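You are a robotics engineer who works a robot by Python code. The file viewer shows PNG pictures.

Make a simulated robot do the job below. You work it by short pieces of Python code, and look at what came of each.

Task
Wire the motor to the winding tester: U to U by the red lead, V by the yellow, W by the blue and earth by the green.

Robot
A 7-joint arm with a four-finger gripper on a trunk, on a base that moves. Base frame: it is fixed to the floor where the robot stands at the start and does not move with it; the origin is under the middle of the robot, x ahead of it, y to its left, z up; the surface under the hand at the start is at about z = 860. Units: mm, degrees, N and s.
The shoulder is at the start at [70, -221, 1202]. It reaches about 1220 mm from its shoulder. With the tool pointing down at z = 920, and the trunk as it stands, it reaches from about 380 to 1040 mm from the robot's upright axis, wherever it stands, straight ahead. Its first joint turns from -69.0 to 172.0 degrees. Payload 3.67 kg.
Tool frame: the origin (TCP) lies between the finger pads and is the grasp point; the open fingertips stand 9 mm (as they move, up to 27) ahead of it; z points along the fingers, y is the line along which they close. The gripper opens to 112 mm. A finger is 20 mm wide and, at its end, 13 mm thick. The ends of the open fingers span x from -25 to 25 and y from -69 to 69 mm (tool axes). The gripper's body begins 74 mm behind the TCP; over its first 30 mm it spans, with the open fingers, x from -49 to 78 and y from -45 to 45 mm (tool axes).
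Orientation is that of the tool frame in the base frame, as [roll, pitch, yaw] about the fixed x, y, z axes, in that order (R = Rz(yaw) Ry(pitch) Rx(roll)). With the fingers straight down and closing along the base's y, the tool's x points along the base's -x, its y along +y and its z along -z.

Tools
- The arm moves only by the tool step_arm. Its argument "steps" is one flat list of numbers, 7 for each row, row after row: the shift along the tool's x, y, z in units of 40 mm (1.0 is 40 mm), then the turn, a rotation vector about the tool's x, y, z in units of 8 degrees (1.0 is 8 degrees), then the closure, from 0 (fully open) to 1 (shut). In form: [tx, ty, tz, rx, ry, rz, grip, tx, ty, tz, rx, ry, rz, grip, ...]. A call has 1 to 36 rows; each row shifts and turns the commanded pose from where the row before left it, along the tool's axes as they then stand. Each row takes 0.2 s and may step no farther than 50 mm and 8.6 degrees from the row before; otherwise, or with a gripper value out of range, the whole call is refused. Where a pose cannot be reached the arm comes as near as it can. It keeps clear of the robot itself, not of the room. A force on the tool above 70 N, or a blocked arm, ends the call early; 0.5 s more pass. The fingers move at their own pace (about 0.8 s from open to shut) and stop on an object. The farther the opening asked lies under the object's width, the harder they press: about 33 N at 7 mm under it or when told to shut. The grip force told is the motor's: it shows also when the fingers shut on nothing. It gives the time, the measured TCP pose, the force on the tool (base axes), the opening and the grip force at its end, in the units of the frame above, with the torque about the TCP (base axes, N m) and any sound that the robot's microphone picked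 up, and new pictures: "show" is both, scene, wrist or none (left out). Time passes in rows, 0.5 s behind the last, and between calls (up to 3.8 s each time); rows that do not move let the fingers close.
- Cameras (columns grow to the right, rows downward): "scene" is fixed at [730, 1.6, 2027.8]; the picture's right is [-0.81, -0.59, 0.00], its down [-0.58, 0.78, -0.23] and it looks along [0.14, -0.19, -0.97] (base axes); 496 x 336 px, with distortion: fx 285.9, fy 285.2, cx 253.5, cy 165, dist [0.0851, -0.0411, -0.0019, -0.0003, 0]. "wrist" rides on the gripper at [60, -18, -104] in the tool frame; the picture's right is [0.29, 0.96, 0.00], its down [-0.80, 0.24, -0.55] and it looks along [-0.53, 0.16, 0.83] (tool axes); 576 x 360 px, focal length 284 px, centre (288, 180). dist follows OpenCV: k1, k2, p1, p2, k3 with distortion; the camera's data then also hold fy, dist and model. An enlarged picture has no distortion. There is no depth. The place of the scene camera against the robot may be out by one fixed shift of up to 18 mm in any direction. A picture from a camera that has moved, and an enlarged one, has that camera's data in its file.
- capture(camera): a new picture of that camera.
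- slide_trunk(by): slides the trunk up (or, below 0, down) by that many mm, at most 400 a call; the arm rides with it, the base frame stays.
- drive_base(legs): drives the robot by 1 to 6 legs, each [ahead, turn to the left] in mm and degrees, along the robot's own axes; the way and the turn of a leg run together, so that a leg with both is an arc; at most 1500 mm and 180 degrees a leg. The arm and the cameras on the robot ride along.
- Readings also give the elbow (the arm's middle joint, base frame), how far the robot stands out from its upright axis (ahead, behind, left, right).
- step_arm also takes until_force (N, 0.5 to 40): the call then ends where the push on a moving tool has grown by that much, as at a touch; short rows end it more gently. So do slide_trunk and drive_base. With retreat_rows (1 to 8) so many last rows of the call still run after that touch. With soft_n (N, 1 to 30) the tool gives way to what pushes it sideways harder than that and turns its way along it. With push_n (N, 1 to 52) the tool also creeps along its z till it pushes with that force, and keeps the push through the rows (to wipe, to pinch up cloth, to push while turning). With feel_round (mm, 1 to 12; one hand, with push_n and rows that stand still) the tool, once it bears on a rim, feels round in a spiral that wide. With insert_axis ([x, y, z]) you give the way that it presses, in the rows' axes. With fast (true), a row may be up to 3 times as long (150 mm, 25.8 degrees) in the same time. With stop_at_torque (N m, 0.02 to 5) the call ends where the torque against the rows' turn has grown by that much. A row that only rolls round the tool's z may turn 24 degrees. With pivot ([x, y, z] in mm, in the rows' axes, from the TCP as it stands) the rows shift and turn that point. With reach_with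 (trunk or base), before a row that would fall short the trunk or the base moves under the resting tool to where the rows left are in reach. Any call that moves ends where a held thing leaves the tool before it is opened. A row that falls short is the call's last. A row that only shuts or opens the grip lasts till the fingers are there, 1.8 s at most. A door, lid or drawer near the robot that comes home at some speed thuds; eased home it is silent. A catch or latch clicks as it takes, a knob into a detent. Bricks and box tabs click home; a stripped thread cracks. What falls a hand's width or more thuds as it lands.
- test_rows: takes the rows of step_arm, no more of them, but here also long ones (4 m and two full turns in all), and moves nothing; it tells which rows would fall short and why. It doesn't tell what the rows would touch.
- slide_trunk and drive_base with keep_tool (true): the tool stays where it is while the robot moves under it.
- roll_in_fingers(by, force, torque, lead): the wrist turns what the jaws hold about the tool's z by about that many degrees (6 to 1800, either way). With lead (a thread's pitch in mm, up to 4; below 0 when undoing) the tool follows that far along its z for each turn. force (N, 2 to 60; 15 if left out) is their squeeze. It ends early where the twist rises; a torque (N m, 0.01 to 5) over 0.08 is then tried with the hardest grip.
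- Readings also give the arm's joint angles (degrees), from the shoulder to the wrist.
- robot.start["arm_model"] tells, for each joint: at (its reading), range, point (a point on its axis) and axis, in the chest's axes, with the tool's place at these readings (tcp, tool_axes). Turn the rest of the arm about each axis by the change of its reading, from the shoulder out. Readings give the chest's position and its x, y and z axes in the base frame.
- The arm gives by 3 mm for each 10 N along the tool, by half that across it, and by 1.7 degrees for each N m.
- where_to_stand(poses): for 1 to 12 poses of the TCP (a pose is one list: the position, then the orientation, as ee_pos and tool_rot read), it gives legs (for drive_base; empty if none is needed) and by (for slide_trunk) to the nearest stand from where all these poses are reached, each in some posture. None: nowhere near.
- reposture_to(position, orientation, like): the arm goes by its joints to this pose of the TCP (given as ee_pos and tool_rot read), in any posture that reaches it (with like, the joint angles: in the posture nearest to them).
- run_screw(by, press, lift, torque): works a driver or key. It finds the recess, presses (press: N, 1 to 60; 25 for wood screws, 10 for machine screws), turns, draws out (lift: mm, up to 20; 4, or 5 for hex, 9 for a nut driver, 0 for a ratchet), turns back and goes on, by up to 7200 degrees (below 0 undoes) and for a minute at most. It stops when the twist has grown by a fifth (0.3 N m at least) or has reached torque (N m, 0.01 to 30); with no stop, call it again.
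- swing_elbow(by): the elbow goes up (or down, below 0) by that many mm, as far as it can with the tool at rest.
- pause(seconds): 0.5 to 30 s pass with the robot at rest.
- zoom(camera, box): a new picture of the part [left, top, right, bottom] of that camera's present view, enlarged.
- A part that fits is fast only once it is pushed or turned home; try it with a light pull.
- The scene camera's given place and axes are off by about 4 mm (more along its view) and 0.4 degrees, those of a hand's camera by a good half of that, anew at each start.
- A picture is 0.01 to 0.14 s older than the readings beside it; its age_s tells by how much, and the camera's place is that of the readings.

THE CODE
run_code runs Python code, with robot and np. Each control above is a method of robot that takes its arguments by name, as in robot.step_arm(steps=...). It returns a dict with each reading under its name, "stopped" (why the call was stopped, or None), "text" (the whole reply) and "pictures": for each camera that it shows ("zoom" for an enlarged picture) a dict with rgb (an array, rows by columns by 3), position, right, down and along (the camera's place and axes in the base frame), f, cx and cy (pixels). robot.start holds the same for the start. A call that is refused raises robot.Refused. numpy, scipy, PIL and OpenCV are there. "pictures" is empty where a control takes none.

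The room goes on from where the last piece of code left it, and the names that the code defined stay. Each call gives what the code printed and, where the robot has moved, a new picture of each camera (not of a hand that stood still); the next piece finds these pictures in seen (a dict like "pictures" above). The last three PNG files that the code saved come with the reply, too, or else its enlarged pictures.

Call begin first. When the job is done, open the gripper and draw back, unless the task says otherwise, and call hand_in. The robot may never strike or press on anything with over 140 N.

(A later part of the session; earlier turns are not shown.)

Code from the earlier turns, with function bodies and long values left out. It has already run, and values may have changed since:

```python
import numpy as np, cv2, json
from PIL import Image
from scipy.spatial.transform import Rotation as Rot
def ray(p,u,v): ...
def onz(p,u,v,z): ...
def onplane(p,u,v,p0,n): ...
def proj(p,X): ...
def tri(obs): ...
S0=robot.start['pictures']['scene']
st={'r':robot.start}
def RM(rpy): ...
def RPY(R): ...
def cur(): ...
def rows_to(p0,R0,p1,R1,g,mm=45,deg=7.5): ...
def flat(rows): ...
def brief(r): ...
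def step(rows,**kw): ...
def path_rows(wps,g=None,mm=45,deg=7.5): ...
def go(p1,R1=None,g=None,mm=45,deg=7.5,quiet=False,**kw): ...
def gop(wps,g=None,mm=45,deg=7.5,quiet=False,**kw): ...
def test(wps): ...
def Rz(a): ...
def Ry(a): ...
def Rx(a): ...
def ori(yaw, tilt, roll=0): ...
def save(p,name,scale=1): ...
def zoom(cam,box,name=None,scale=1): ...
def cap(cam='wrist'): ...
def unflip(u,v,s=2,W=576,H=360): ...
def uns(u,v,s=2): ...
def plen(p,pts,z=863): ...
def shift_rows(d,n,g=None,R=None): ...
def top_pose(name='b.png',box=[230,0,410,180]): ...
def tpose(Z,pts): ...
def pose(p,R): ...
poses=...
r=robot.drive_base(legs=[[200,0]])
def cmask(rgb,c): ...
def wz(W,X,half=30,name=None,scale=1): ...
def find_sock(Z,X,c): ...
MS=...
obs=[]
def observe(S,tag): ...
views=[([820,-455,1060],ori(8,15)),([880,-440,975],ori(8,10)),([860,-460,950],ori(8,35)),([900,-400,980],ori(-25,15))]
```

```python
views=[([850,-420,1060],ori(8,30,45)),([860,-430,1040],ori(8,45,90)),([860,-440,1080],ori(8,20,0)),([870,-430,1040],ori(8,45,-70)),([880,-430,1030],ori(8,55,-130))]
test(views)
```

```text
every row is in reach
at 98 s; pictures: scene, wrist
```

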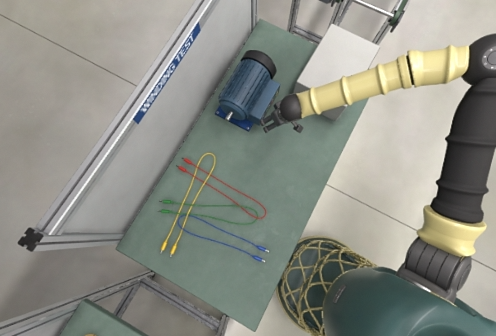

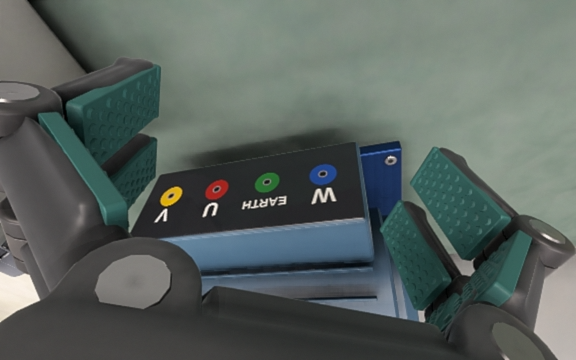

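```python
def look(X,R,dist):
    d=np.array([-0.40,0.14,0.9]); d/=np.linalg.norm(d)
    return (np.array(X,float)-R@(np.array([60,-18,-104.])+dist*d),R)
Xc=np.array([972,-440,925.])
views=[look(Xc,ori(8,30,45),250),look(Xc,ori(-10,45,90),250),look(Xc,ori(8,15,0),280),look(Xc,ori(-10,45,-70),260),look(Xc,ori(0,60,-130),250)]
for v in views: print(v[0])
test(views)
for i,(p,R) in enumerate(views):
    go(p,R); robot.pause(seconds=0.5); observe(MS,i+4)
```

```text
[ 874.2 -437.1 1010.4]
[ 882.  -383.   999.2]
[ 886.4 -473.6 1055.6]
[ 873.8 -471.6 1019.4]
[ 885.8 -460.  1020. ]
every row is in reach
t 99.8 pos [ 874.4 -437.2 1010.1] rot [158.   20.6 138.8] F [-0.2  0.1  0.1] T [0.0, -0.02, 0.01] w 111.9 gf 0.1 stop None
   J [153.1, 70.3, 17.2, 122.9, -101.2, -47.1, 86.5] elbow [383.8, -708.9, 1353.1] trunk [-649.0, 191.0]
   b [268.1 177.9] [266.8 176.1] [ 86.2 111.5]
   g [277.  175.8] [275.9 174.1] [ 81.  102.3]
   r [286.3 169.2] [285.2 167.8] [75.5 97.8]
   y [293.4 168.3] [292.1 167. ] [68.1 93.8]
t 103.6 pos [ 880.5 -383.   998.7] rot [134.9  -0.4  79.9] F [-0.3  0.4 -0.6] T [-0.01, 0.01, 0.01] w 111.9 gf 0.0 stop None
   J [124.4, 73.2, 45.5, 132.0, -137.0, -61.9, 172.9] elbow [431.9, -714.5, 1273.4] trunk [-649.0, 191.0]
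   b [270.2 207.8] [267.5 209.6] [ 77.2 123. ]
   g [273.7 190.6] [271.3 191.6] [ 60.8 103.7]
   r [277.  185.1] [275.  185.9] [49.4 92.5]
   y [278.6 178.6] [276.8 179.4] [38.8 82.2]
t 107.7 pos [ 886.6 -470.4 1056.1] rot [-179.5   14.8 -171.8] F [ 0.3 -0.8 -0.3] T [-0.02, -0.02, -0.01] w 111.9 gf 0.1 stop None
   J [137.2, 72.5, 42.7, 112.5, -85.9, -70.7, 27.1] elbow [411.4, -711.5, 1316.3] trunk [-649.0, 191.0]
   b [283.3 173.5] [284.1 171.6] [53.9 88.9]
   g [291.3 176.1] [292.4 174.3] [56.3 89.4]
   r [299.8 176.4] [300.9 174.6] [59.2 93.6]
   y [312.3 183.1] [313.5 181.1] [59.7 98.4]
t 110.4 pos [ 873.5 -472.2 1020. ] rot [-136.8   14.  -114.4] F [-0.2 -0.6  0.9] T [0.01, 0.01, -0.02] w 111.9 gf 0.1 stop None
   J [139.4, 83.9, 34.8, 128.7, -131.1, -58.6, -3.2] elbow [342.5, -738.4, 1238.5] trunk [-649.0, 191.0]
   b [306.  169.6] [307.9 169.8] [64.  91.9]
   g [308.5 177.6] [310.7 178.1] [70.7 96.3]
   r [309.6 186.8] [311.8 187.3] [ 77.4 105.7]
   y [312.6 197.6] [315.1 198.1] [ 81.7 117.8]
t 113.4 pos [ 887.1 -460.6 1018.7] rot [-126.8  -33.7  -67.6] F [-0.9 -0.2 -0.4] T [0.02, 0.0, 0.03] w 111.9 gf 0.2 stop None
   J [140.7, 89.1, 29.3, 130.2, -151.1, -44.1, -60.7] elbow [311.1, -744.1, 1203.7] trunk [-649.0, 191.0]
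   b [323.3 185.8] [324.5 188. ] [57.1 97.3]
   g [317.3 191.2] [318.3 193.6] [61.7 99.6]
   r [311.2 195.3] [312. 198.] [ 66.1 107.5]
   y [302.3 201.4] [303.2 204.2] [ 67.1 118.5]
at 114 s; pictures: scene, wrist, 163_zoom.png, 164_zoom.png, 165_zoom.png
```

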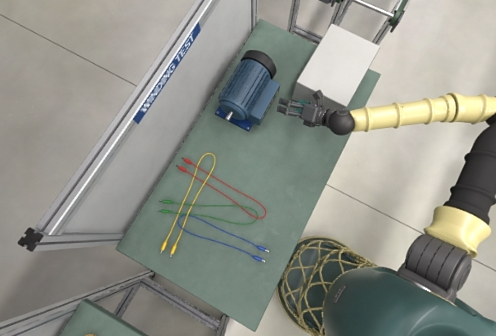

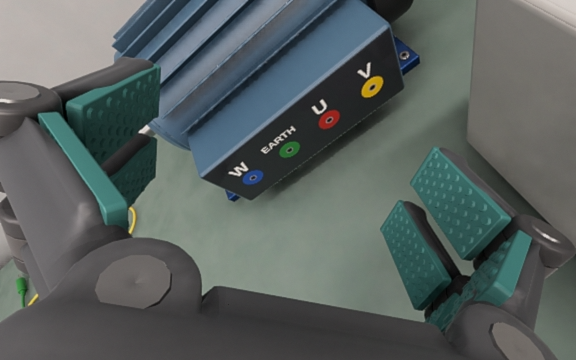

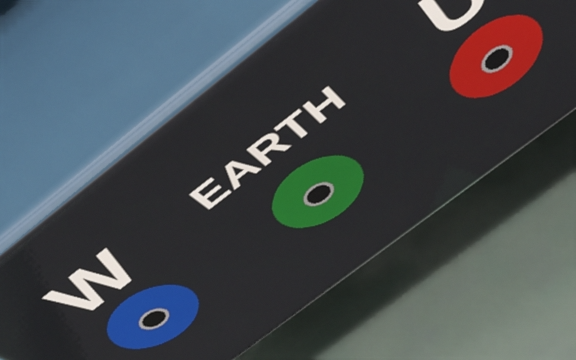

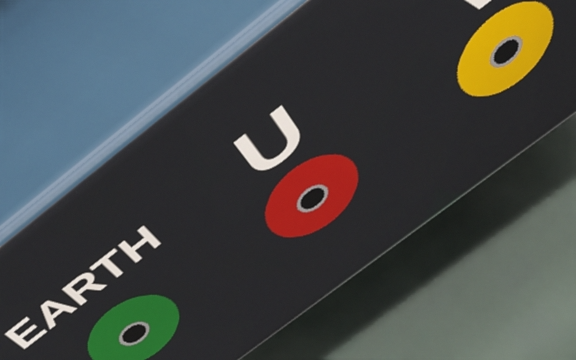

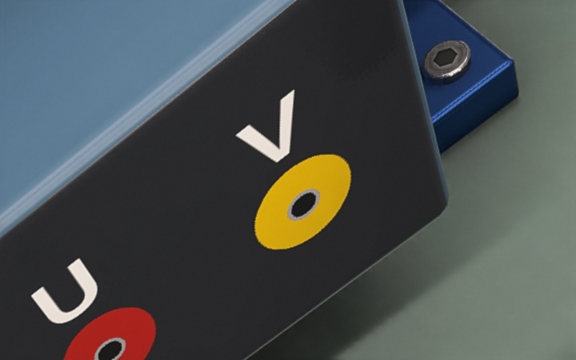

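```python
from scipy.optimize import least_squares
def corr(Z,x):
    A=np.array([Z['right'],Z['down'],Z['along']],float).T
    A2=A@Rot.from_rotvec(np.radians(x[3:6])).as_matrix()
    Y=dict(Z); Y['position']=np.array(Z['position'])+A@x[:3]; Y['right'],Y['down'],Y['along']=A2.T
    return Y
cols='bgry'
def res(x,obs):
    out=[]
    for o in obs:
        Y=corr(o['Z'],x); X=x[6+3*cols.index(o['c']):][:3]
        d=(X-Y['position'])@Y['along']
        out+=list((proj(Y,X)-o['uv'])*d/Y['f'])
    return np.array(out+list(x[:3]/2.5*0.5)+list(x[3:6]/0.3*0.5))
x0=np.r_[np.zeros(6),np.concatenate([MS[c] for c in cols])]
s=least_squares(res,x0,args=(obs,))
np.set_printoptions(precision=2)
print(s.x[:6]); print(s.x[6:].reshape(4,3)); rr=res(s.x,obs)[:-6].reshape(-1,2); print('rms',rr.std())
for t in range(9): print(t,np.mean([r_ for r_,o in zip(rr,obs) if o['tag']==t],0))
for c in cols: print(c,tri([(o['Z'],*o['uv']) for o in obs if o['c']==c]))
CAL=s.x[:6].copy()
for i,c in enumerate(cols): MS[c]=s.x[6+3*i:9+3*i].copy()
d=MS['y']-MS['b']; print(np.degrees(np.arctan2(d[0],-d[1])),np.linalg.norm(d)/3)
```

```text
[-1.9  -0.59  1.51  0.2   0.16  0.16]
[[ 962.7  -390.38  921.96]
 [ 968.61 -432.24  921.82]
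 [ 974.54 -474.12  921.68]
 [ 980.48 -516.04  921.55]]
rms 0.5316626789901723
0 [0.42 0.18]
1 [-0.07  0.08]
2 [-0.46 -0.2 ]
3 [ 0.05 -0.09]
4 [0.25 0.42]
5 [0.92 0.03]
6 [-0.7  -0.82]
7 [ 0.41 -0.55]
8 [-0.86  0.95]
b (array([ 961.32, -389.74,  923.98]), [0.94, 0.65, 0.94, 1.21, 0.18, 0.61, 1.54, 1.18, 3.03])
g (array([ 967.32, -431.49,  923.86]), [0.83, 0.6, 0.91, 1.25, 0.19, 0.65, 1.55, 1.14, 3.12])
r (array([ 973.29, -473.3 ,  923.82]), [0.73, 0.54, 0.84, 1.27, 0.27, 0.69, 1.56, 1.09, 3.15])
y (array([ 979.16, -515.2 ,  923.77]), [0.7, 0.77, 1.37, 0.33, 0.69, 1.65, 1.02, 3.05])
8.049276664199471 42.303447111285955
at 114 s; pictures: none, as the robot has not moved
```

```python
np.set_printoptions(precision=1)
r=gop([([850,-380,1080],ori(8,30,-60)),([820,-280,1000],ori(8,0))],g=0.88)
r=go([820,-280,900],ori(8,0))
r=go([820,-280,875],ori(8,0),mm=1.5,until_force=4)
r=robot.pause(seconds=0.5); brief(r); st['r']=r
r=go([820,-280,905],ori(8,0),g=0.68)
r=go([820,-280,875],ori(8,0),mm=1.5,until_force=4)
r=robot.pause(seconds=0.5); brief(r); st['r']=r
r=go([820,-280,1000],ori(8,0),g=0)
r=go([950,110,1000],ori(8,0))
Zc=zoom('wrist',[160,20,420,182],'a.png',2)
```

```text
t 118.1 pos [ 820.4 -280.3 1000.6] rot [-179.9    0.1 -172. ] F [0.3 0.7 0.4] T [0.04, -0.01, -0.03] w 13.2 gf 0.0 stop None
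   J [130.4, 54.0, 42.9, 122.0, -76.7, -68.2, 47.6] elbow [534.7, -628.1, 1395.1] trunk [-649.0, 191.0]
t 119.1 pos [ 817.1 -281.2  899.4] rot [-179.9   -0.2 -171.8] F [-0.9 -0.6 -0.1] T [0.01, 0.02, 0.01] w 13.2 gf 0.0 stop None
   J [122.5, 51.9, 39.4, 121.3, -84.4, -60.2, 50.8] elbow [571.9, -618.2, 1359.6] trunk [-649.0, 191.0]
t 121.8 pos [ 821.2 -280.3  886.8] rot [ 180.     0.  -171.8] F [0.4 0.9 0.9] T [0.03, -0.01, 0.03] w 13.2 gf 0.6 stop stopped in row 11: the force on the tool changed by as much as was asked; the commanded pose now lies on the row's line, as far along as the tool got
   J [120.5, 51.7, 39.7, 120.7, -85.8, -59.3, 51.2] elbow [579.4, -618.0, 1350.0] trunk [-651.0, 189.0]
t 122.3 pos [ 821.3 -280.3  886.8] rot [ 180.    -0.1 -171.8] F [0.  1.  0.9] T [0.02, -0.05, 0.07] w 13.2 gf 0.3 stop None
   J [120.5, 51.7, 39.8, 120.7, -85.8, -59.3, 51.2] elbow [579.4, -618.0, 1350.0] trunk [-651.0, 189.0]
t 123.3 pos [ 818.9 -281.3  905.6] rot [ 179.9    0.1 -172.1] F [-1.2  0.1 -0.5] T [-0.01, -0.01, 0.0] w 35.9 gf 0.1 stop None
   J [122.5, 52.1, 39.8, 121.3, -84.4, -60.3, 51.0] elbow [568.1, -622.7, 1361.4] trunk [-651.0, 189.0]
t 126.6 pos [ 819.7 -277.9  885.8] rot [-180.     0.1 -172.1] F [ 0.2 -0.1  1.2] T [-0.04, 0.03, 0.03] w 36.2 gf 0.3 stop stopped in row 14: the force on the tool changed by as much as was asked; the commanded pose now lies on the row's line, as far along as the tool got
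   J [121.0, 51.2, 39.1, 120.9, -85.6, -58.6, 51.8] elbow [577.5, -613.1, 1356.2] trunk [-651.0, 189.0]
t 127.1 pos [ 819.6 -277.9  885.8] rot [-180.     0.1 -172.1] F [0.6 0.  0.8] T [-0.02, 0.0, 0.01] w 36.2 gf 0.1 stop None
   J [121.0, 51.2, 39.1, 120.9, -85.7, -58.6, 51.8] elbow [577.5, -613.1, 1356.2] trunk [-651.0, 189.0]
t 128.2 pos [ 818.8 -280.7 1001.6] rot [ 179.8    0.2 -172.1] F [ 1.2  0.  -0.6] T [0.0, -0.01, -0.01] w 112.0 gf 0.1 stop None
   J [130.8, 53.9, 42.2, 122.0, -76.5, -67.4, 47.6] elbow [535.5, -630.1, 1397.6] trunk [-651.0, 189.0]
t 130.7 pos [949.6 108.8 998.7] rot [-179.9   -0.2 -172.2] F [ 0.9 -0.1  0.7] T [0.01, -0.06, -0.02] w 112.0 gf 0.1 stop None
   J [114.9, 10.2, 58.5, 90.7, -63.2, -65.7, 59.6] elbow [748.4, -285.0, 1404.9] trunk [-651.0, 189.0]
at 131 s; pictures: scene, wrist, a.png
```

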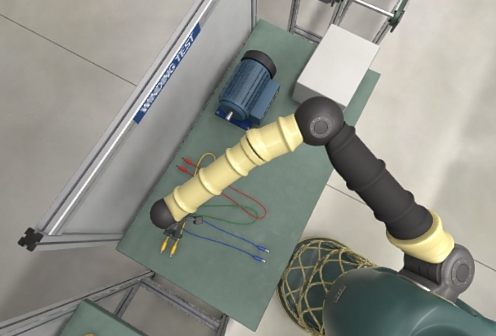

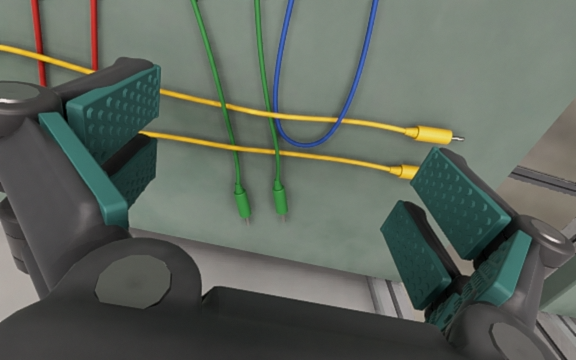

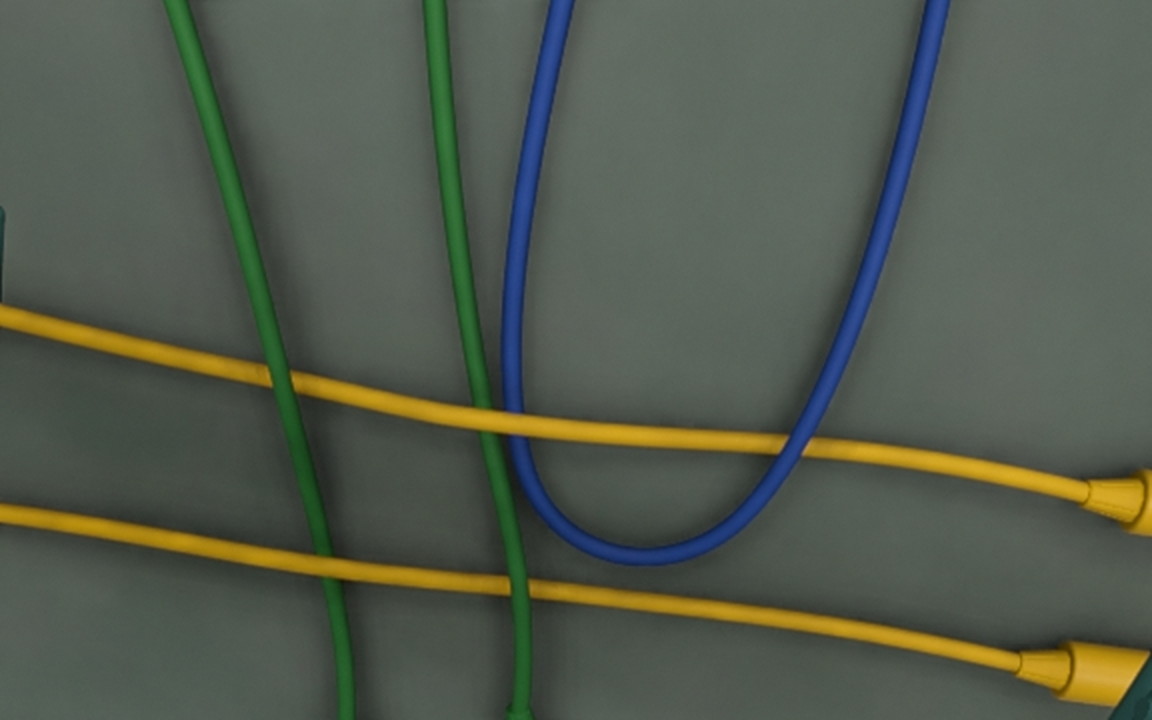

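```python
def C(Z): return corr(Z,CAL)
def ortho(Z,c,half,z,res=0.5,name=None,grid=20):
    # picture: up = +x, left = +y
    n=int(2*half/res); ii,jj=np.mgrid[0:n,0:n]
    X=np.stack([c[0]+half-(ii+.5)*res,c[1]+half-(jj+.5)*res,np.full(ii.shape,z,float)],-1)
    d=X-Z['position']; zz=d@Z['along']
    u=Z['cx']+Z['f']*(d@Z['right'])/zz; v=Z['cy']+Z['f']*(d@Z['down'])/zz
    im=cv2.remap(Z['rgb'],u.astype(np.float32),v.astype(np.float32),cv2.INTER_CUBIC)
    if name:
        o=np.clip(im.astype(float)*1.3,0,255).astype(np.uint8)
        for gx in np.arange(np.ceil((c[0]-half)/grid)*grid,c[0]+half,grid):
            i=int((c[0]+half-gx)/res); o[i,:]=o[i,:]//2+90; cv2.putText(o,str(int(gx)),(2,i-2),0,0.4,(255,255,255),1)
        for gy in np.arange(np.ceil((c[1]-half)/grid)*grid,c[1]+half,grid):
            j=int((c[1]+half-gy)/res); o[:,min(j,n-1)]=o[:,min(j,n-1)]//2+90; cv2.putText(o,str(int(gy)),(j+2,12),0,0.4,(255,255,255),1)
        Image.fromarray(o).save(name)
    return im,X
r=go([960,30,1080],ori(8,-5))
W=C(cap()); _=ortho(W,(1000,50),220,862,0.5,'a.png',40)
```

```text
t 131.8 pos [ 961.4   32.3 1080.8] rot [ 179.8   -4.8 -171.6] F [ 0.1 -0.2 -0.8] T [-0.01, -0.02, 0.02] w 112.0 gf 0.0 stop None
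   J [118.9, 17.6, 60.5, 90.0, -57.2, -75.3, 50.9] elbow [722.4, -350.9, 1429.6] trunk [-651.0, 189.0]
at 132 s; pictures: scene, wrist, a.png
```

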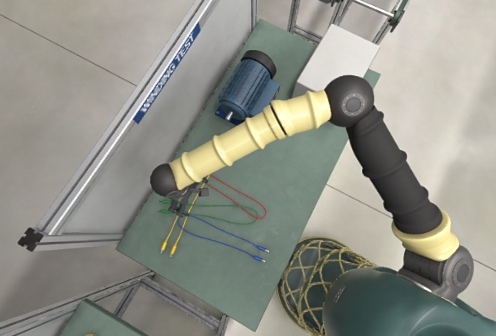

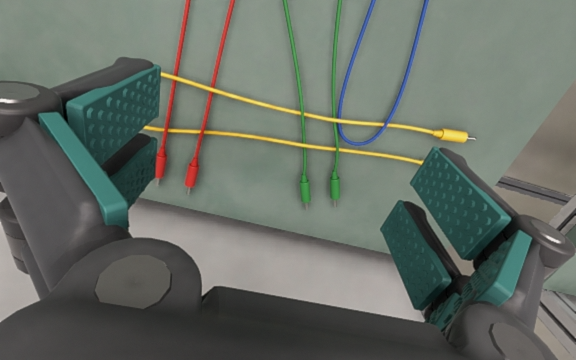

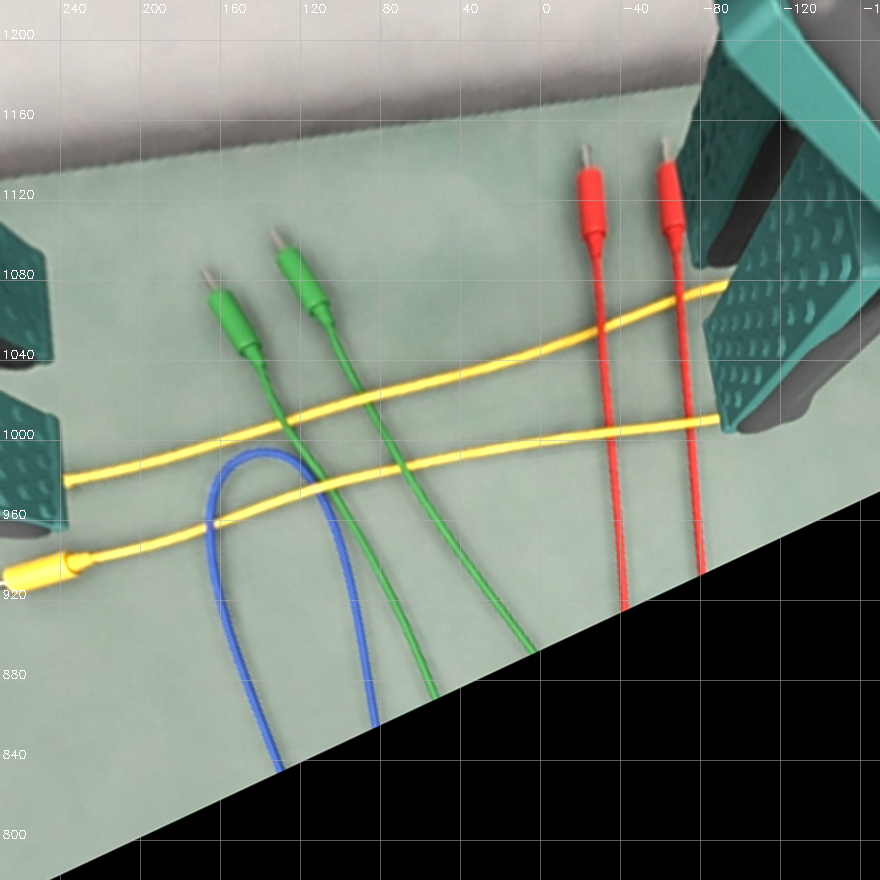

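```python
def goto(p,R=None,tol=0.6,n=3,**kw):
    r=go(p,R,quiet=True,**kw)
    R1=cur()[1] if R is None else R
    for i in range(n):
        pc,Rc=cur()
        if r['stopped'] or (np.linalg.norm(pc-p)<tol and np.degrees(Rot.from_matrix(Rc.T@R1).magnitude())<0.35): break
        r=go(p,R1,quiet=True)
    brief(r); return r
def grip(g,n=1):
    r=step([[0,0,0,0,0,0,g]]*n); brief(r); return r
Rg=ori(99,0)
r=goto([996,18,930],Rg,g=0.78)
W=C(cap()); _=ortho(W,(1000,50),100,862,0.25,'a.png',20)
```

```text
t 135.4 pos [995.7  18.  929.5] rot [180.    0.1 -81. ] F [0.3 0.3 0.3] T [0.0, 0.0, 0.0] w 24.2 gf 0.1 stop None
   J [103.5, 20.1, 64.6, 89.0, -76.2, -70.1, -35.6] elbow [762.5, -372.4, 1304.9] trunk [-651.0, 189.0]
Traceback (most recent call last):
  File "code39", line 14, in <module>
    W=C(cap()); _=ortho(W,(1000,50),100,862,0.25,'a.png',20)
                  ~~~~~^^^^^^^^^^^^^^^^^^^^^^^^^^^^^^^^^^^^^
  File "code38", line 14, in ortho
    i=int((c[0]+half-gx)/res); o[i,:]=o[i,:]//2+90; cv2.putText(o,str(int(gx)),(2,i-2),0,0.4,(255,255,255),1)
                                      ~^^^^^
IndexError: index 800 is out of bounds for axis 0 with size 800
at 135 s; pictures: scene, wrist
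```

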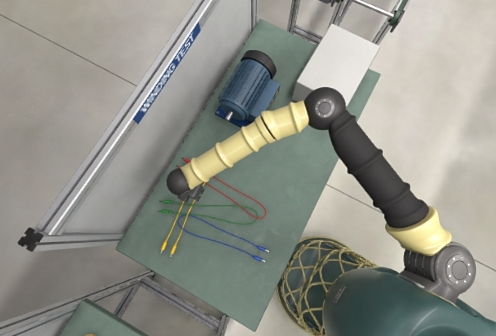

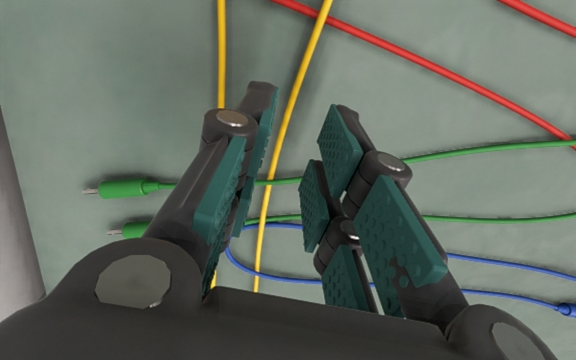

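```python
def ortho(Z,c,half,z,res=0.5,name=None,grid=20):
    n=int(2*half/res); ii,jj=np.mgrid[0:n,0:n]
    X=np.stack([c[0]+half-(ii+.5)*res,c[1]+half-(jj+.5)*res,np.full(ii.shape,z,float)],-1)
    d=X-Z['position']; zz=d@Z['along']
    u=Z['cx']+Z['f']*(d@Z['right'])/zz; v=Z['cy']+Z['f']*(d@Z['down'])/zz
    im=cv2.remap(Z['rgb'],u.astype(np.float32),v.astype(np.float32),cv2.INTER_CUBIC)
    if name:
        o=np.clip(im.astype(float)*1.15,0,255).astype(np.uint8)
        for gx in np.arange(np.ceil((c[0]-half)/grid)*grid,c[0]+half,grid):
            i=min(n-1,int((c[0]+half-gx)/res)); o[i,:]=o[i,:]//2+90; cv2.putText(o,str(int(gx)),(2,i-2),0,0.4,(255,255,255),1)
        for gy in np.arange(np.ceil((c[1]-half)/grid)*grid,c[1]+half,grid):
            j=min(n-1,int((c[1]+half-gy)/res)); o[:,j]=o[:,j]//2+90; cv2.putText(o,str(int(gy)),(j+2,12),0,0.4,(255,255,255),1)
        Image.fromarray(o).save(name)
    return im,X
r=goto([996,18,895],Rg,mm=10)
r=goto([996,18,887.6],Rg,mm=2)
r=grip(1.0)
r=go([990,10,970],Rg,mm=8)
Zs=zoom('scene',[130,130,310,280],'b.png',2)
```

```text
t 138.5 pos [995.4  18.4 896.8] rot [179.7   0.  -81. ] F [ 0.1 -0.4  1.2] T [0.0, -0.02, 0.0] w 24.2 gf 0.1 stop None
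   J [101.3, 19.6, 64.0, 88.5, -77.8, -68.7, -35.1] elbow [765.0, -368.4, 1287.3] trunk [-651.0, 189.0]
t 140.8 pos [996.2  17.7 886.7] rot [179.9   0.  -81.2] F [-0.7  1.   1.3] T [-0.01, 0.02, 0.02] w 24.2 gf 0.0 stop None
   J [100.9, 19.4, 63.3, 88.2, -77.9, -67.9, -35.2] elbow [768.5, -366.8, 1286.1] trunk [-651.0, 189.0]
t 141.4 pos [996.6  18.  887.6] rot [179.9   0.1 -81.1] F [ 1.  -0.8  2. ] T [0.02, 0.01, -0.03] w 3.2 gf 33.7 stop None
   J [100.9, 19.4, 63.3, 88.2, -77.9, -67.8, -35.2] elbow [768.5, -366.8, 1286.1] trunk [-651.0, 189.0]
t 144.1 pos [989.2  10.2 969.5] rot [179.9   0.  -81.2] F [0.  0.7 0.4] T [0.01, 0.02, 0.01] w 3.2 gf 32.8 stop None
   J [106.4, 21.6, 65.4, 91.0, -74.1, -72.0, -35.6] elbow [751.6, -385.9, 1332.6] trunk [-651.0, 189.0]
at 144 s; pictures: scene, wrist, b.png
```

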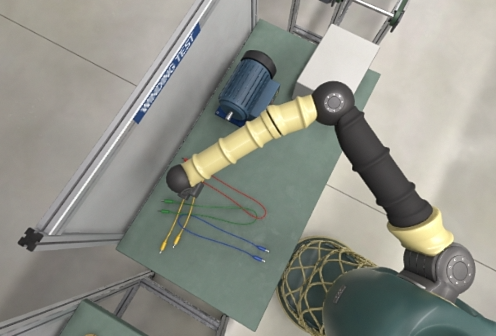

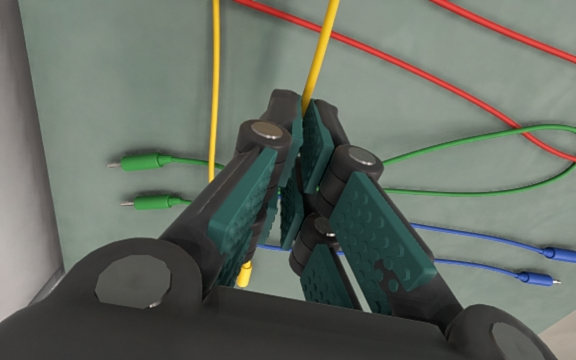

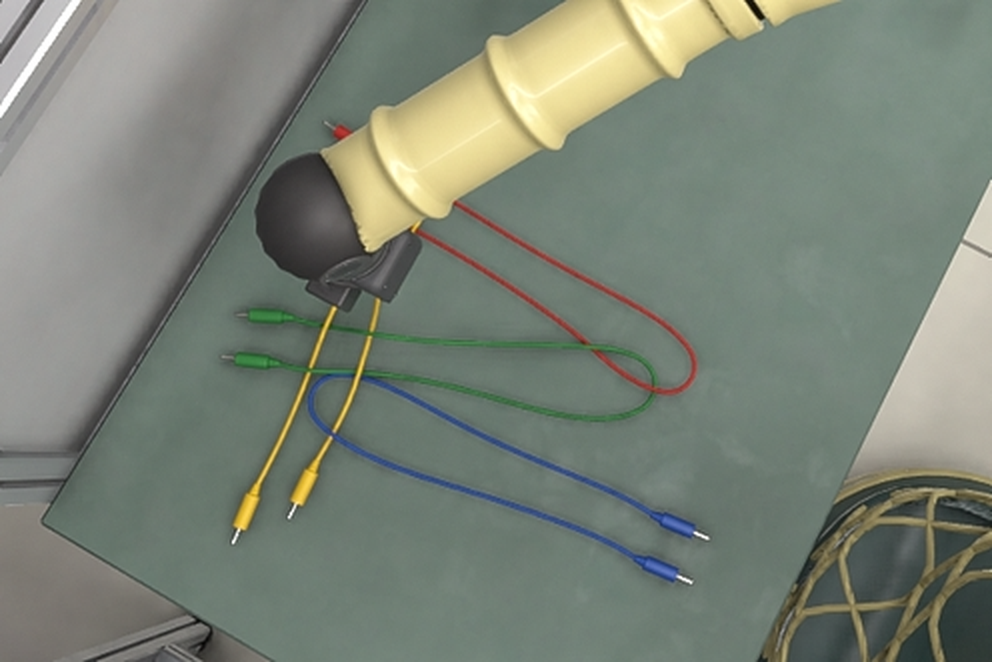

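```python
r=go([990,10,1060],Rg,mm=8)
Zs=zoom('scene',[130,130,310,280],'a.png',2)
r=go([990,10,1130],Rg,mm=8)
Zs=zoom('scene',[130,130,310,280],'b.png',2)
```

```text
t 147.6 pos [ 988.8    9.1 1059.8] rot [-179.9    0.1  -80.7] F [ 0.6  0.  -0.3] T [-0.02, -0.03, -0.03] w 3.5 gf 32.8 stop None
   J [111.4, 22.3, 68.5, 90.4, -69.8, -77.4, -37.3] elbow [734.8, -391.8, 1370.0] trunk [-651.0, 189.0]
t 150.3 pos [ 988.9   10.9 1129.2] rot [-179.9    0.1  -80.7] F [-0.6  0.5  0. ] T [-0.03, -0.02, -0.05] w 3.0 gf 32.8 stop None
   J [115.2, 22.0, 70.7, 88.2, -66.2, -81.9, -38.9] elbow [723.5, -385.9, 1402.5] trunk [-651.0, 189.0]
at 150 s; pictures: scene, wrist, a.png, b.png
```

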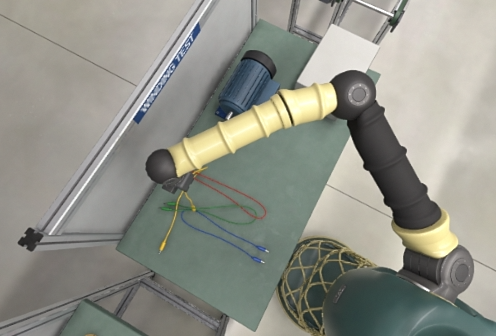

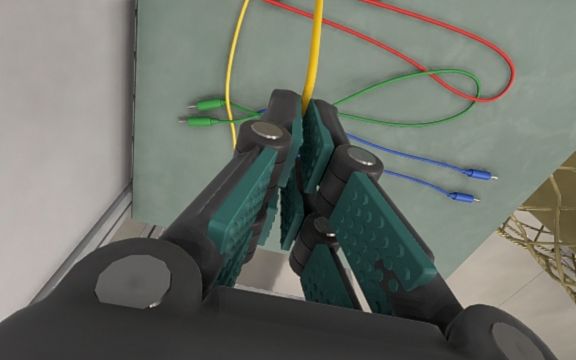

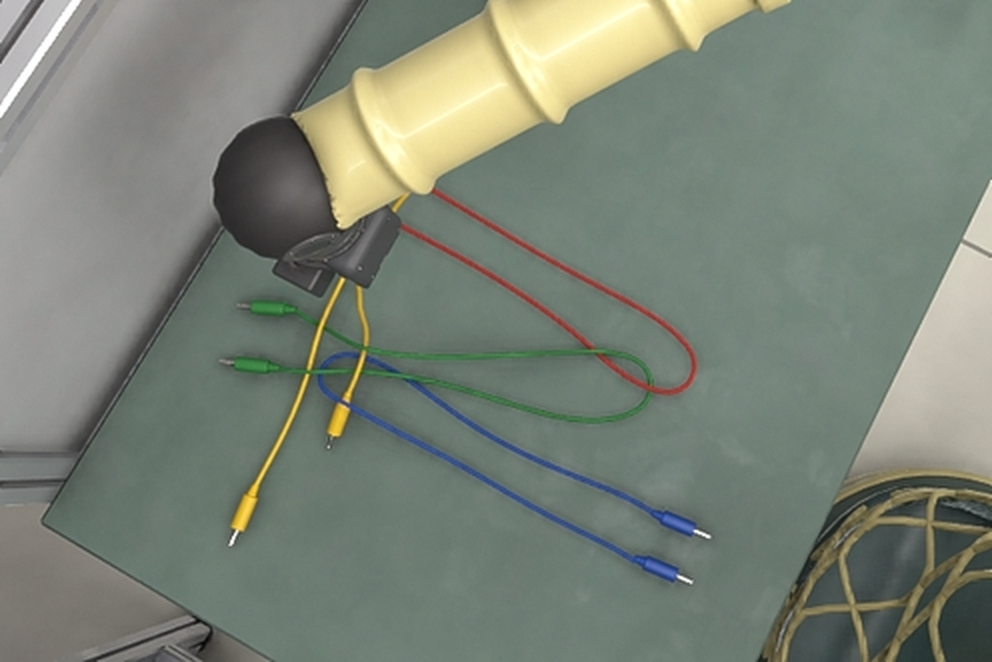

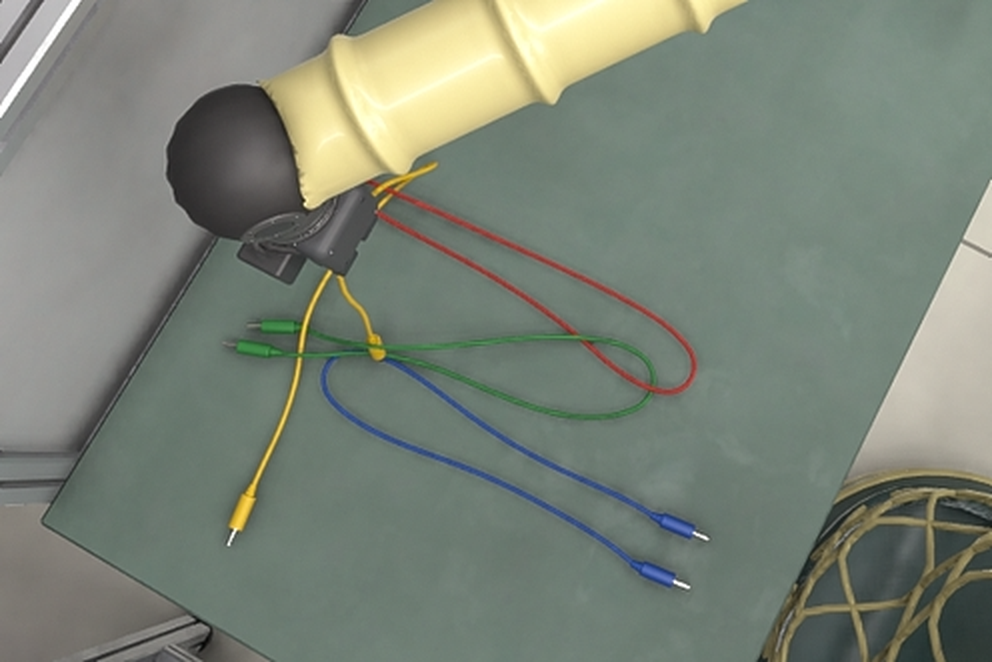

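```python
r=go([990,5,1175],Rg,mm=6)
Zs=zoom('scene',[130,130,310,280],'b.png',2)
```

```text
t 152.7 pos [ 991.     5.8 1174.5] rot [-179.6   -0.2  -81.2] F [-0.4 -0.1  0.2] T [-0.01, -0.01, -0.01] w 3.0 gf 32.8 stop None
   J [117.4, 22.2, 72.2, 86.8, -64.8, -85.3, -39.4] elbow [716.0, -392.8, 1419.2] trunk [-651.0, 189.0]
at 153 s; pictures: scene, wrist, b.png
```

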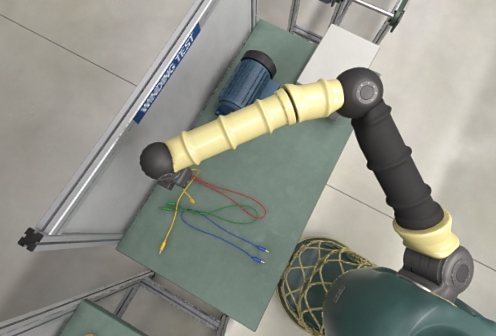

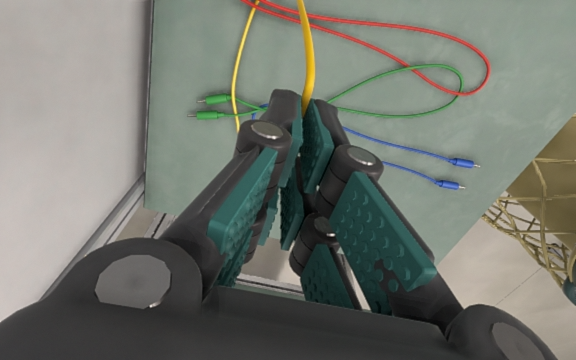

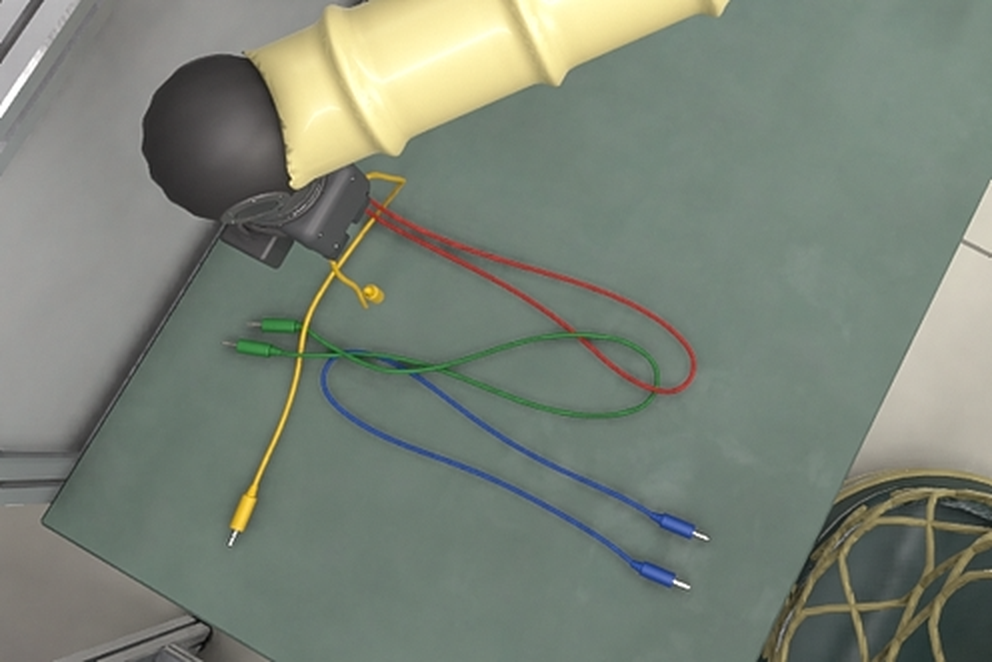

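```python
wp=[([960,-100,1170],ori(40,0)),([925,-160,1165],ori(-30,0)),([915,-205,1150],ori(-75,0))]
test(wp)
r=gop(wp,mm=10,deg=4)
r=robot.pause(seconds=1.5); st['r']=r
Zs=zoom('scene',[150,90,330,240],'b.png',2)
```

```text
every row is in reach
t 166.9 pos [ 914.4 -204.5 1150.2] rot [-179.6   -0.4  105.1] F [-0.2  0.5 -0.8] T [0.04, -0.01, 0.02] w 3.0 gf 32.5 stop None
   J [140.4, 35.4, 40.4, 105.2, -53.1, -69.4, 119.6] elbow [571.2, -506.5, 1524.3] trunk [-651.0, 189.0]
at 168 s; pictures: scene, wrist, b.png
```

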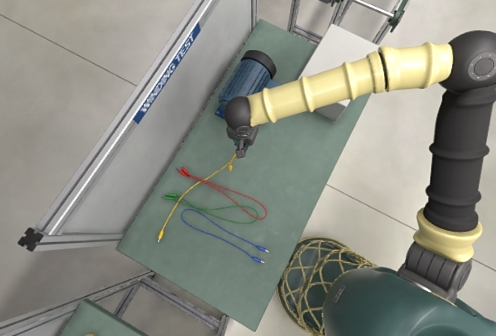

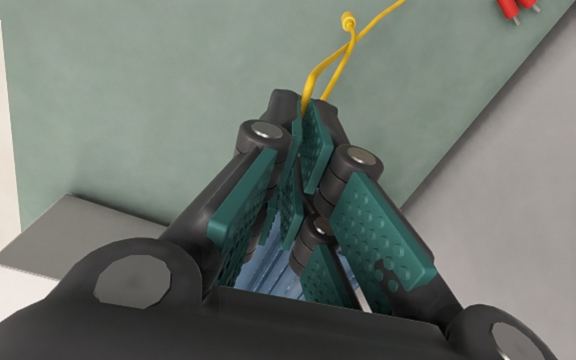

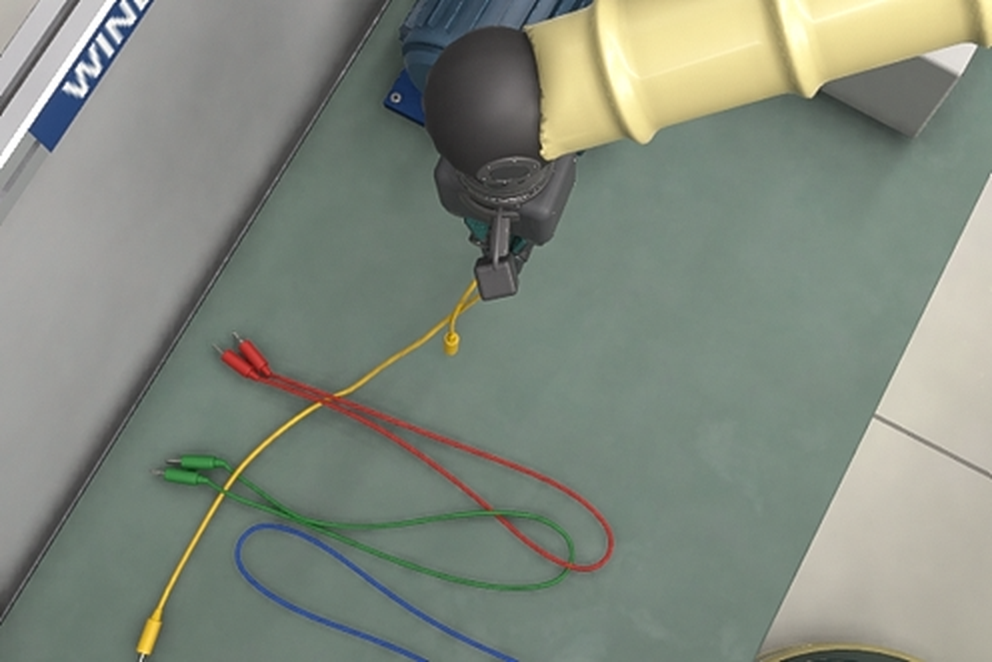

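```python
SOFF=np.array([9.5,-7,0])
def CS(Z):
    Y=dict(Z); Y['position']=np.array(Z['position'])-SOFF; return Y
W=C(seen['wrist'])
print(tri([(W,348,20),(CS(Zs),*uns(451,343))]))
Zw=zoom('wrist',[250,0,450,125],'a.png',1.5)
```

```text
(array([ 941.6, -138.7,  934.4]), [0.79, 0.79])
at 168 s; pictures: a.png
```

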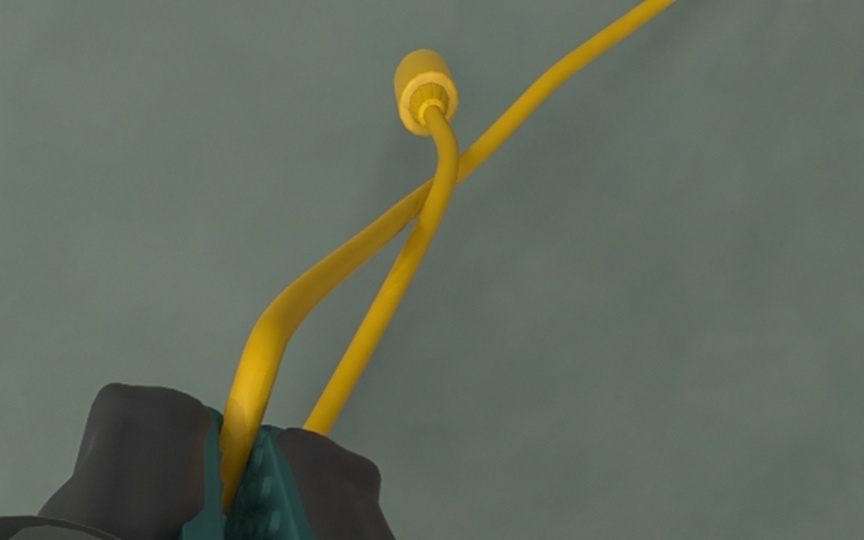

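```python
wp=[([915,-205,1150],ori(10,0)),([915,-205,1150],ori(100,0)),([915,-205,1150],ori(190,0))]
test(wp)
r=gop(wp,mm=10,deg=7)
r=robot.pause(seconds=1.5); st['r']=r
Zs=zoom('scene',[150,90,330,240],'b.png',2)
```

```text
every row is in reach
t 177.4 pos [ 916.9 -204.6 1149.6] rot [179.8  -0.1   9.8] F [ 1.5  0.2 -0.5] T [-0.03, 0.0, 0.0] w 3.0 gf 32.7 stop None
   J [118.0, 46.8, 72.6, 105.4, -71.2, -88.5, -134.5] elbow [613.6, -580.7, 1375.4] trunk [-651.0, 189.0]
at 179 s; pictures: scene, wrist, b.png
```

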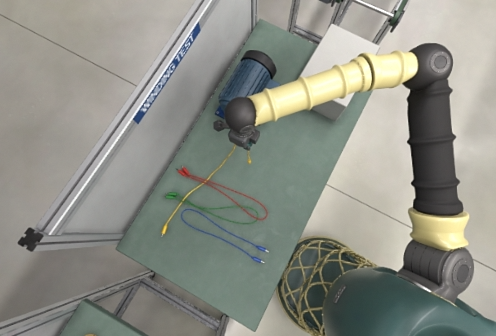

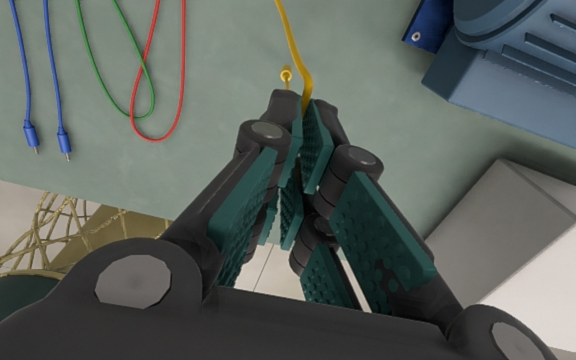

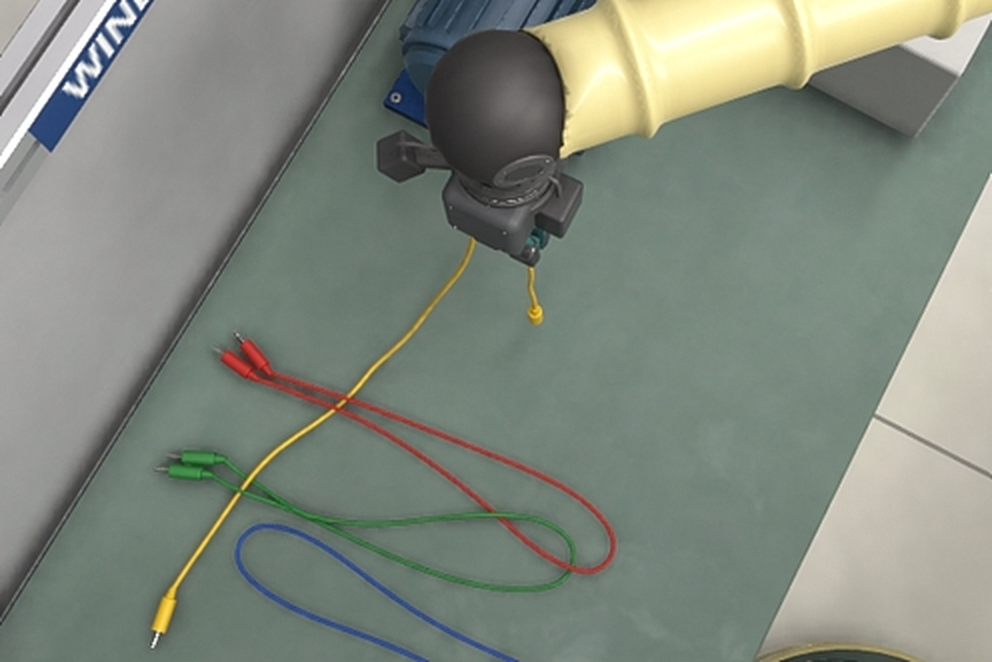

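```python
wp=[([890,-262,1122],ori(205,0)),([885,-245,1085],ori(215,0)),([885,-190,1010],ori(215,0)),([895,-140,940],ori(215,0)),([900,-125,900],ori(215,0))]
test(wp)
r=gop(wp,mm=8,deg=4)
Zs=zoom('scene',[150,90,330,240],'b.png',2)
```

```text
every row is in reach
t 188.6 pos [ 898.7 -124.5  899.9] rot [-179.8   -0.1   35.2] F [ 0.5  0.8 -0.1] T [0.01, 0.06, 0.0] w 3.0 gf 32.5 stop None
   J [100.3, 40.1, 67.7, 109.4, -87.6, -72.6, -148.0] elbow [686.7, -532.9, 1264.4] trunk [-651.0, 189.0]
at 189 s; pictures: scene, wrist, b.png
```

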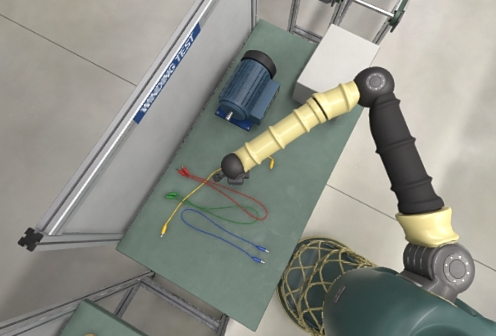

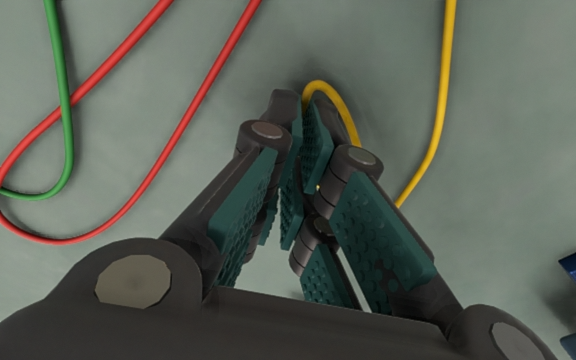

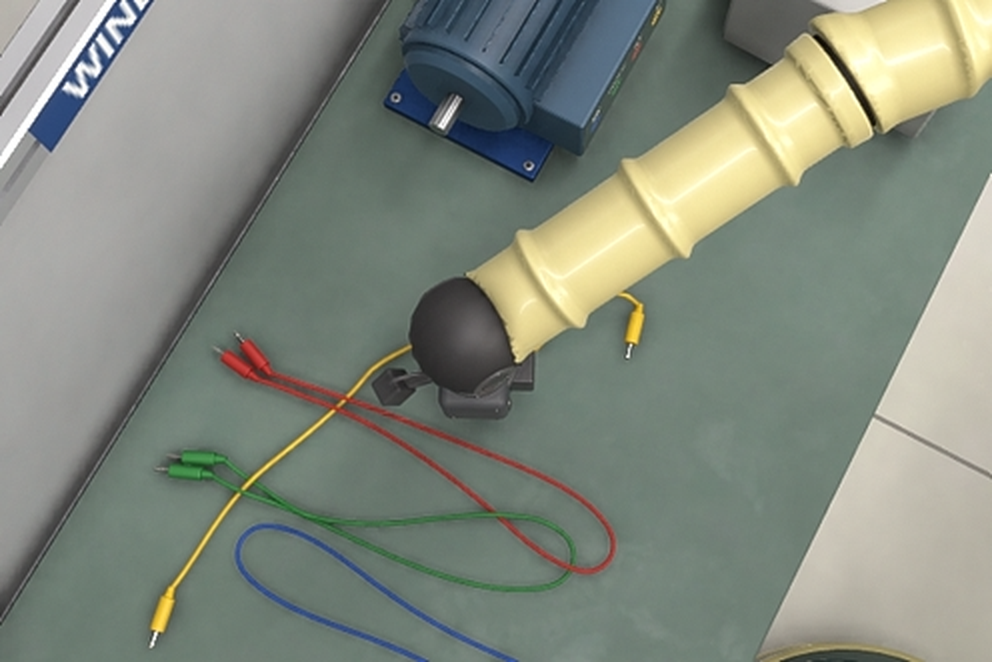

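```python
r=go([899,-125,892],None,mm=4)
r=grip(0.8)
r=go([899,-125,1000],None,mm=15)
print([onz(CS(Zs),*uns(u,v),866) for u,v in [(629,357),(639,305)]])
r=gop([([850,-230,1060],ori(120,0))],g=0.3)
Zs=zoom('scene',[150,90,330,240],'b.png',2)
```

```text
t 189.4 pos [ 898.9 -125.3  892.8] rot [-179.9   -0.2   35.1] F [ 0.1 -0.2  0.8] T [-0.05, 0.01, -0.02] w 3.0 gf 33.1 stop None
   J [100.0, 40.0, 67.2, 109.3, -88.1, -72.0, -147.9] elbow [686.5, -536.0, 1260.6] trunk [-651.0, 189.0]
t 189.9 pos [ 899.1 -125.7  892.4] rot [-179.8   -0.2   35.2] F [0.1 0.3 0.4] T [-0.01, 0.03, 0.01] w 22.3 gf 0.0 stop None
   J [100.0, 40.0, 67.2, 109.2, -88.1, -71.9, -148.0] elbow [689.2, -532.7, 1259.4] trunk [-651.0, 189.0]
t 191.9 pos [ 900.4 -126.2 1000. ] rot [-179.8   -0.2   35.2] F [-0.3  0.2  0.3] T [-0.04, -0.01, 0.01] w 22.3 gf 0.0 stop None
   J [107.0, 41.1, 70.8, 109.9, -80.5, -78.3, -149.7] elbow [671.3, -541.4, 1310.5] trunk [-651.0, 189.0]
[array([ 813.1, -236.1,  866. ]), array([ 834.8, -282.9,  866. ])]
t 194.9 pos [ 848.9 -227.7 1060.2] rot [-179.9   -0.1  -60.2] F [ 0.4 -0.3 -0.7] T [0.01, -0.02, 0.0] w 78.3 gf 0.0 stop None
   J [117.4, 53.3, 65.9, 117.7, -76.7, -81.3, -60.0] elbow [579.2, -621.3, 1342.9] trunk [-651.0, 189.0]
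at 195 s; pictures: scene, wrist, b.png
```

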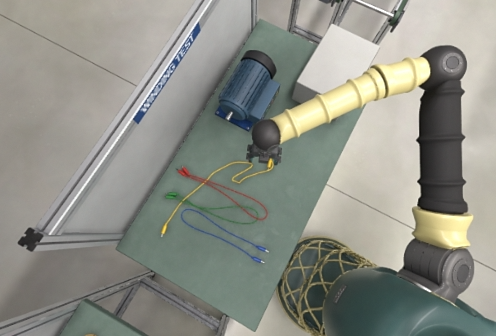

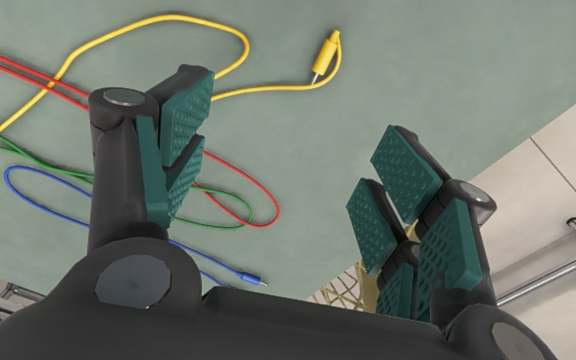

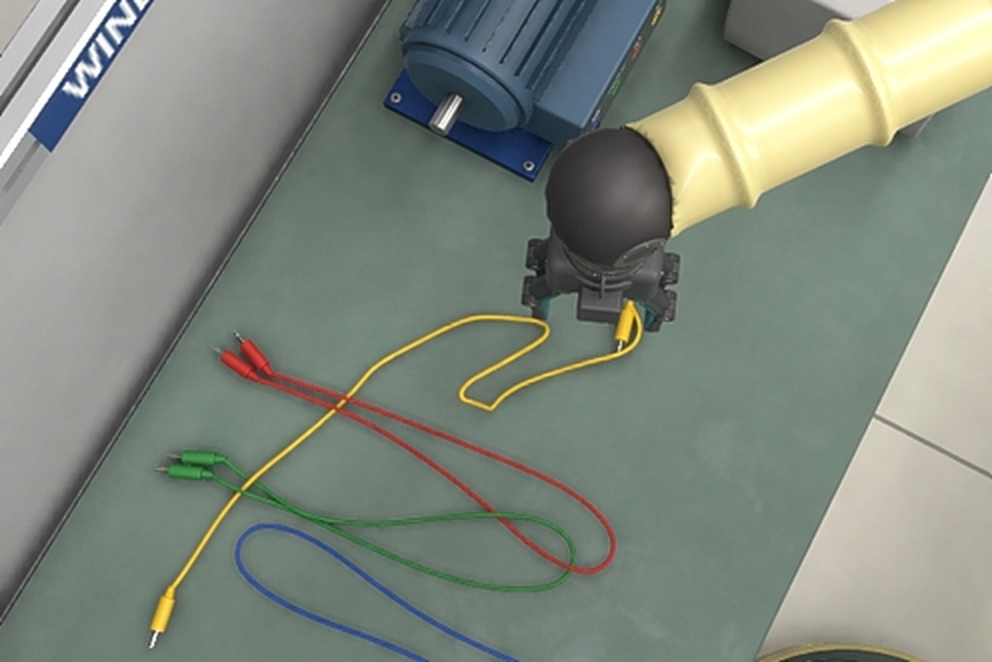

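```python
Wa=C(cap()); Za=C(wz(Wa,[830,-265,866],45,'a.png',1.5))
r=go(*look([830,-265,866],ori(60,5),190),g=0)
Wb=C(cap()); Zb_=C(wz(Wb,[830,-265,866],65,'b.png',1.5))
_=ortho(Zb_,(830,-265),50,866.5,0.125,'c.png',10)
```

```text
t 197.0 pos [ 825.8 -291.   931.3] rot [ 179.9    5.1 -120. ] F [ 0.1  0.  -0.9] T [0.04, 0.0, -0.02] w 112.0 gf 0.0 stop None
   J [110.9, 62.4, 58.3, 121.7, -88.2, -69.0, -3.9] elbow [531.0, -671.6, 1285.9] trunk [-651.0, 189.0]
at 197 s; pictures: scene, wrist, a.png, b.png, c.png
```

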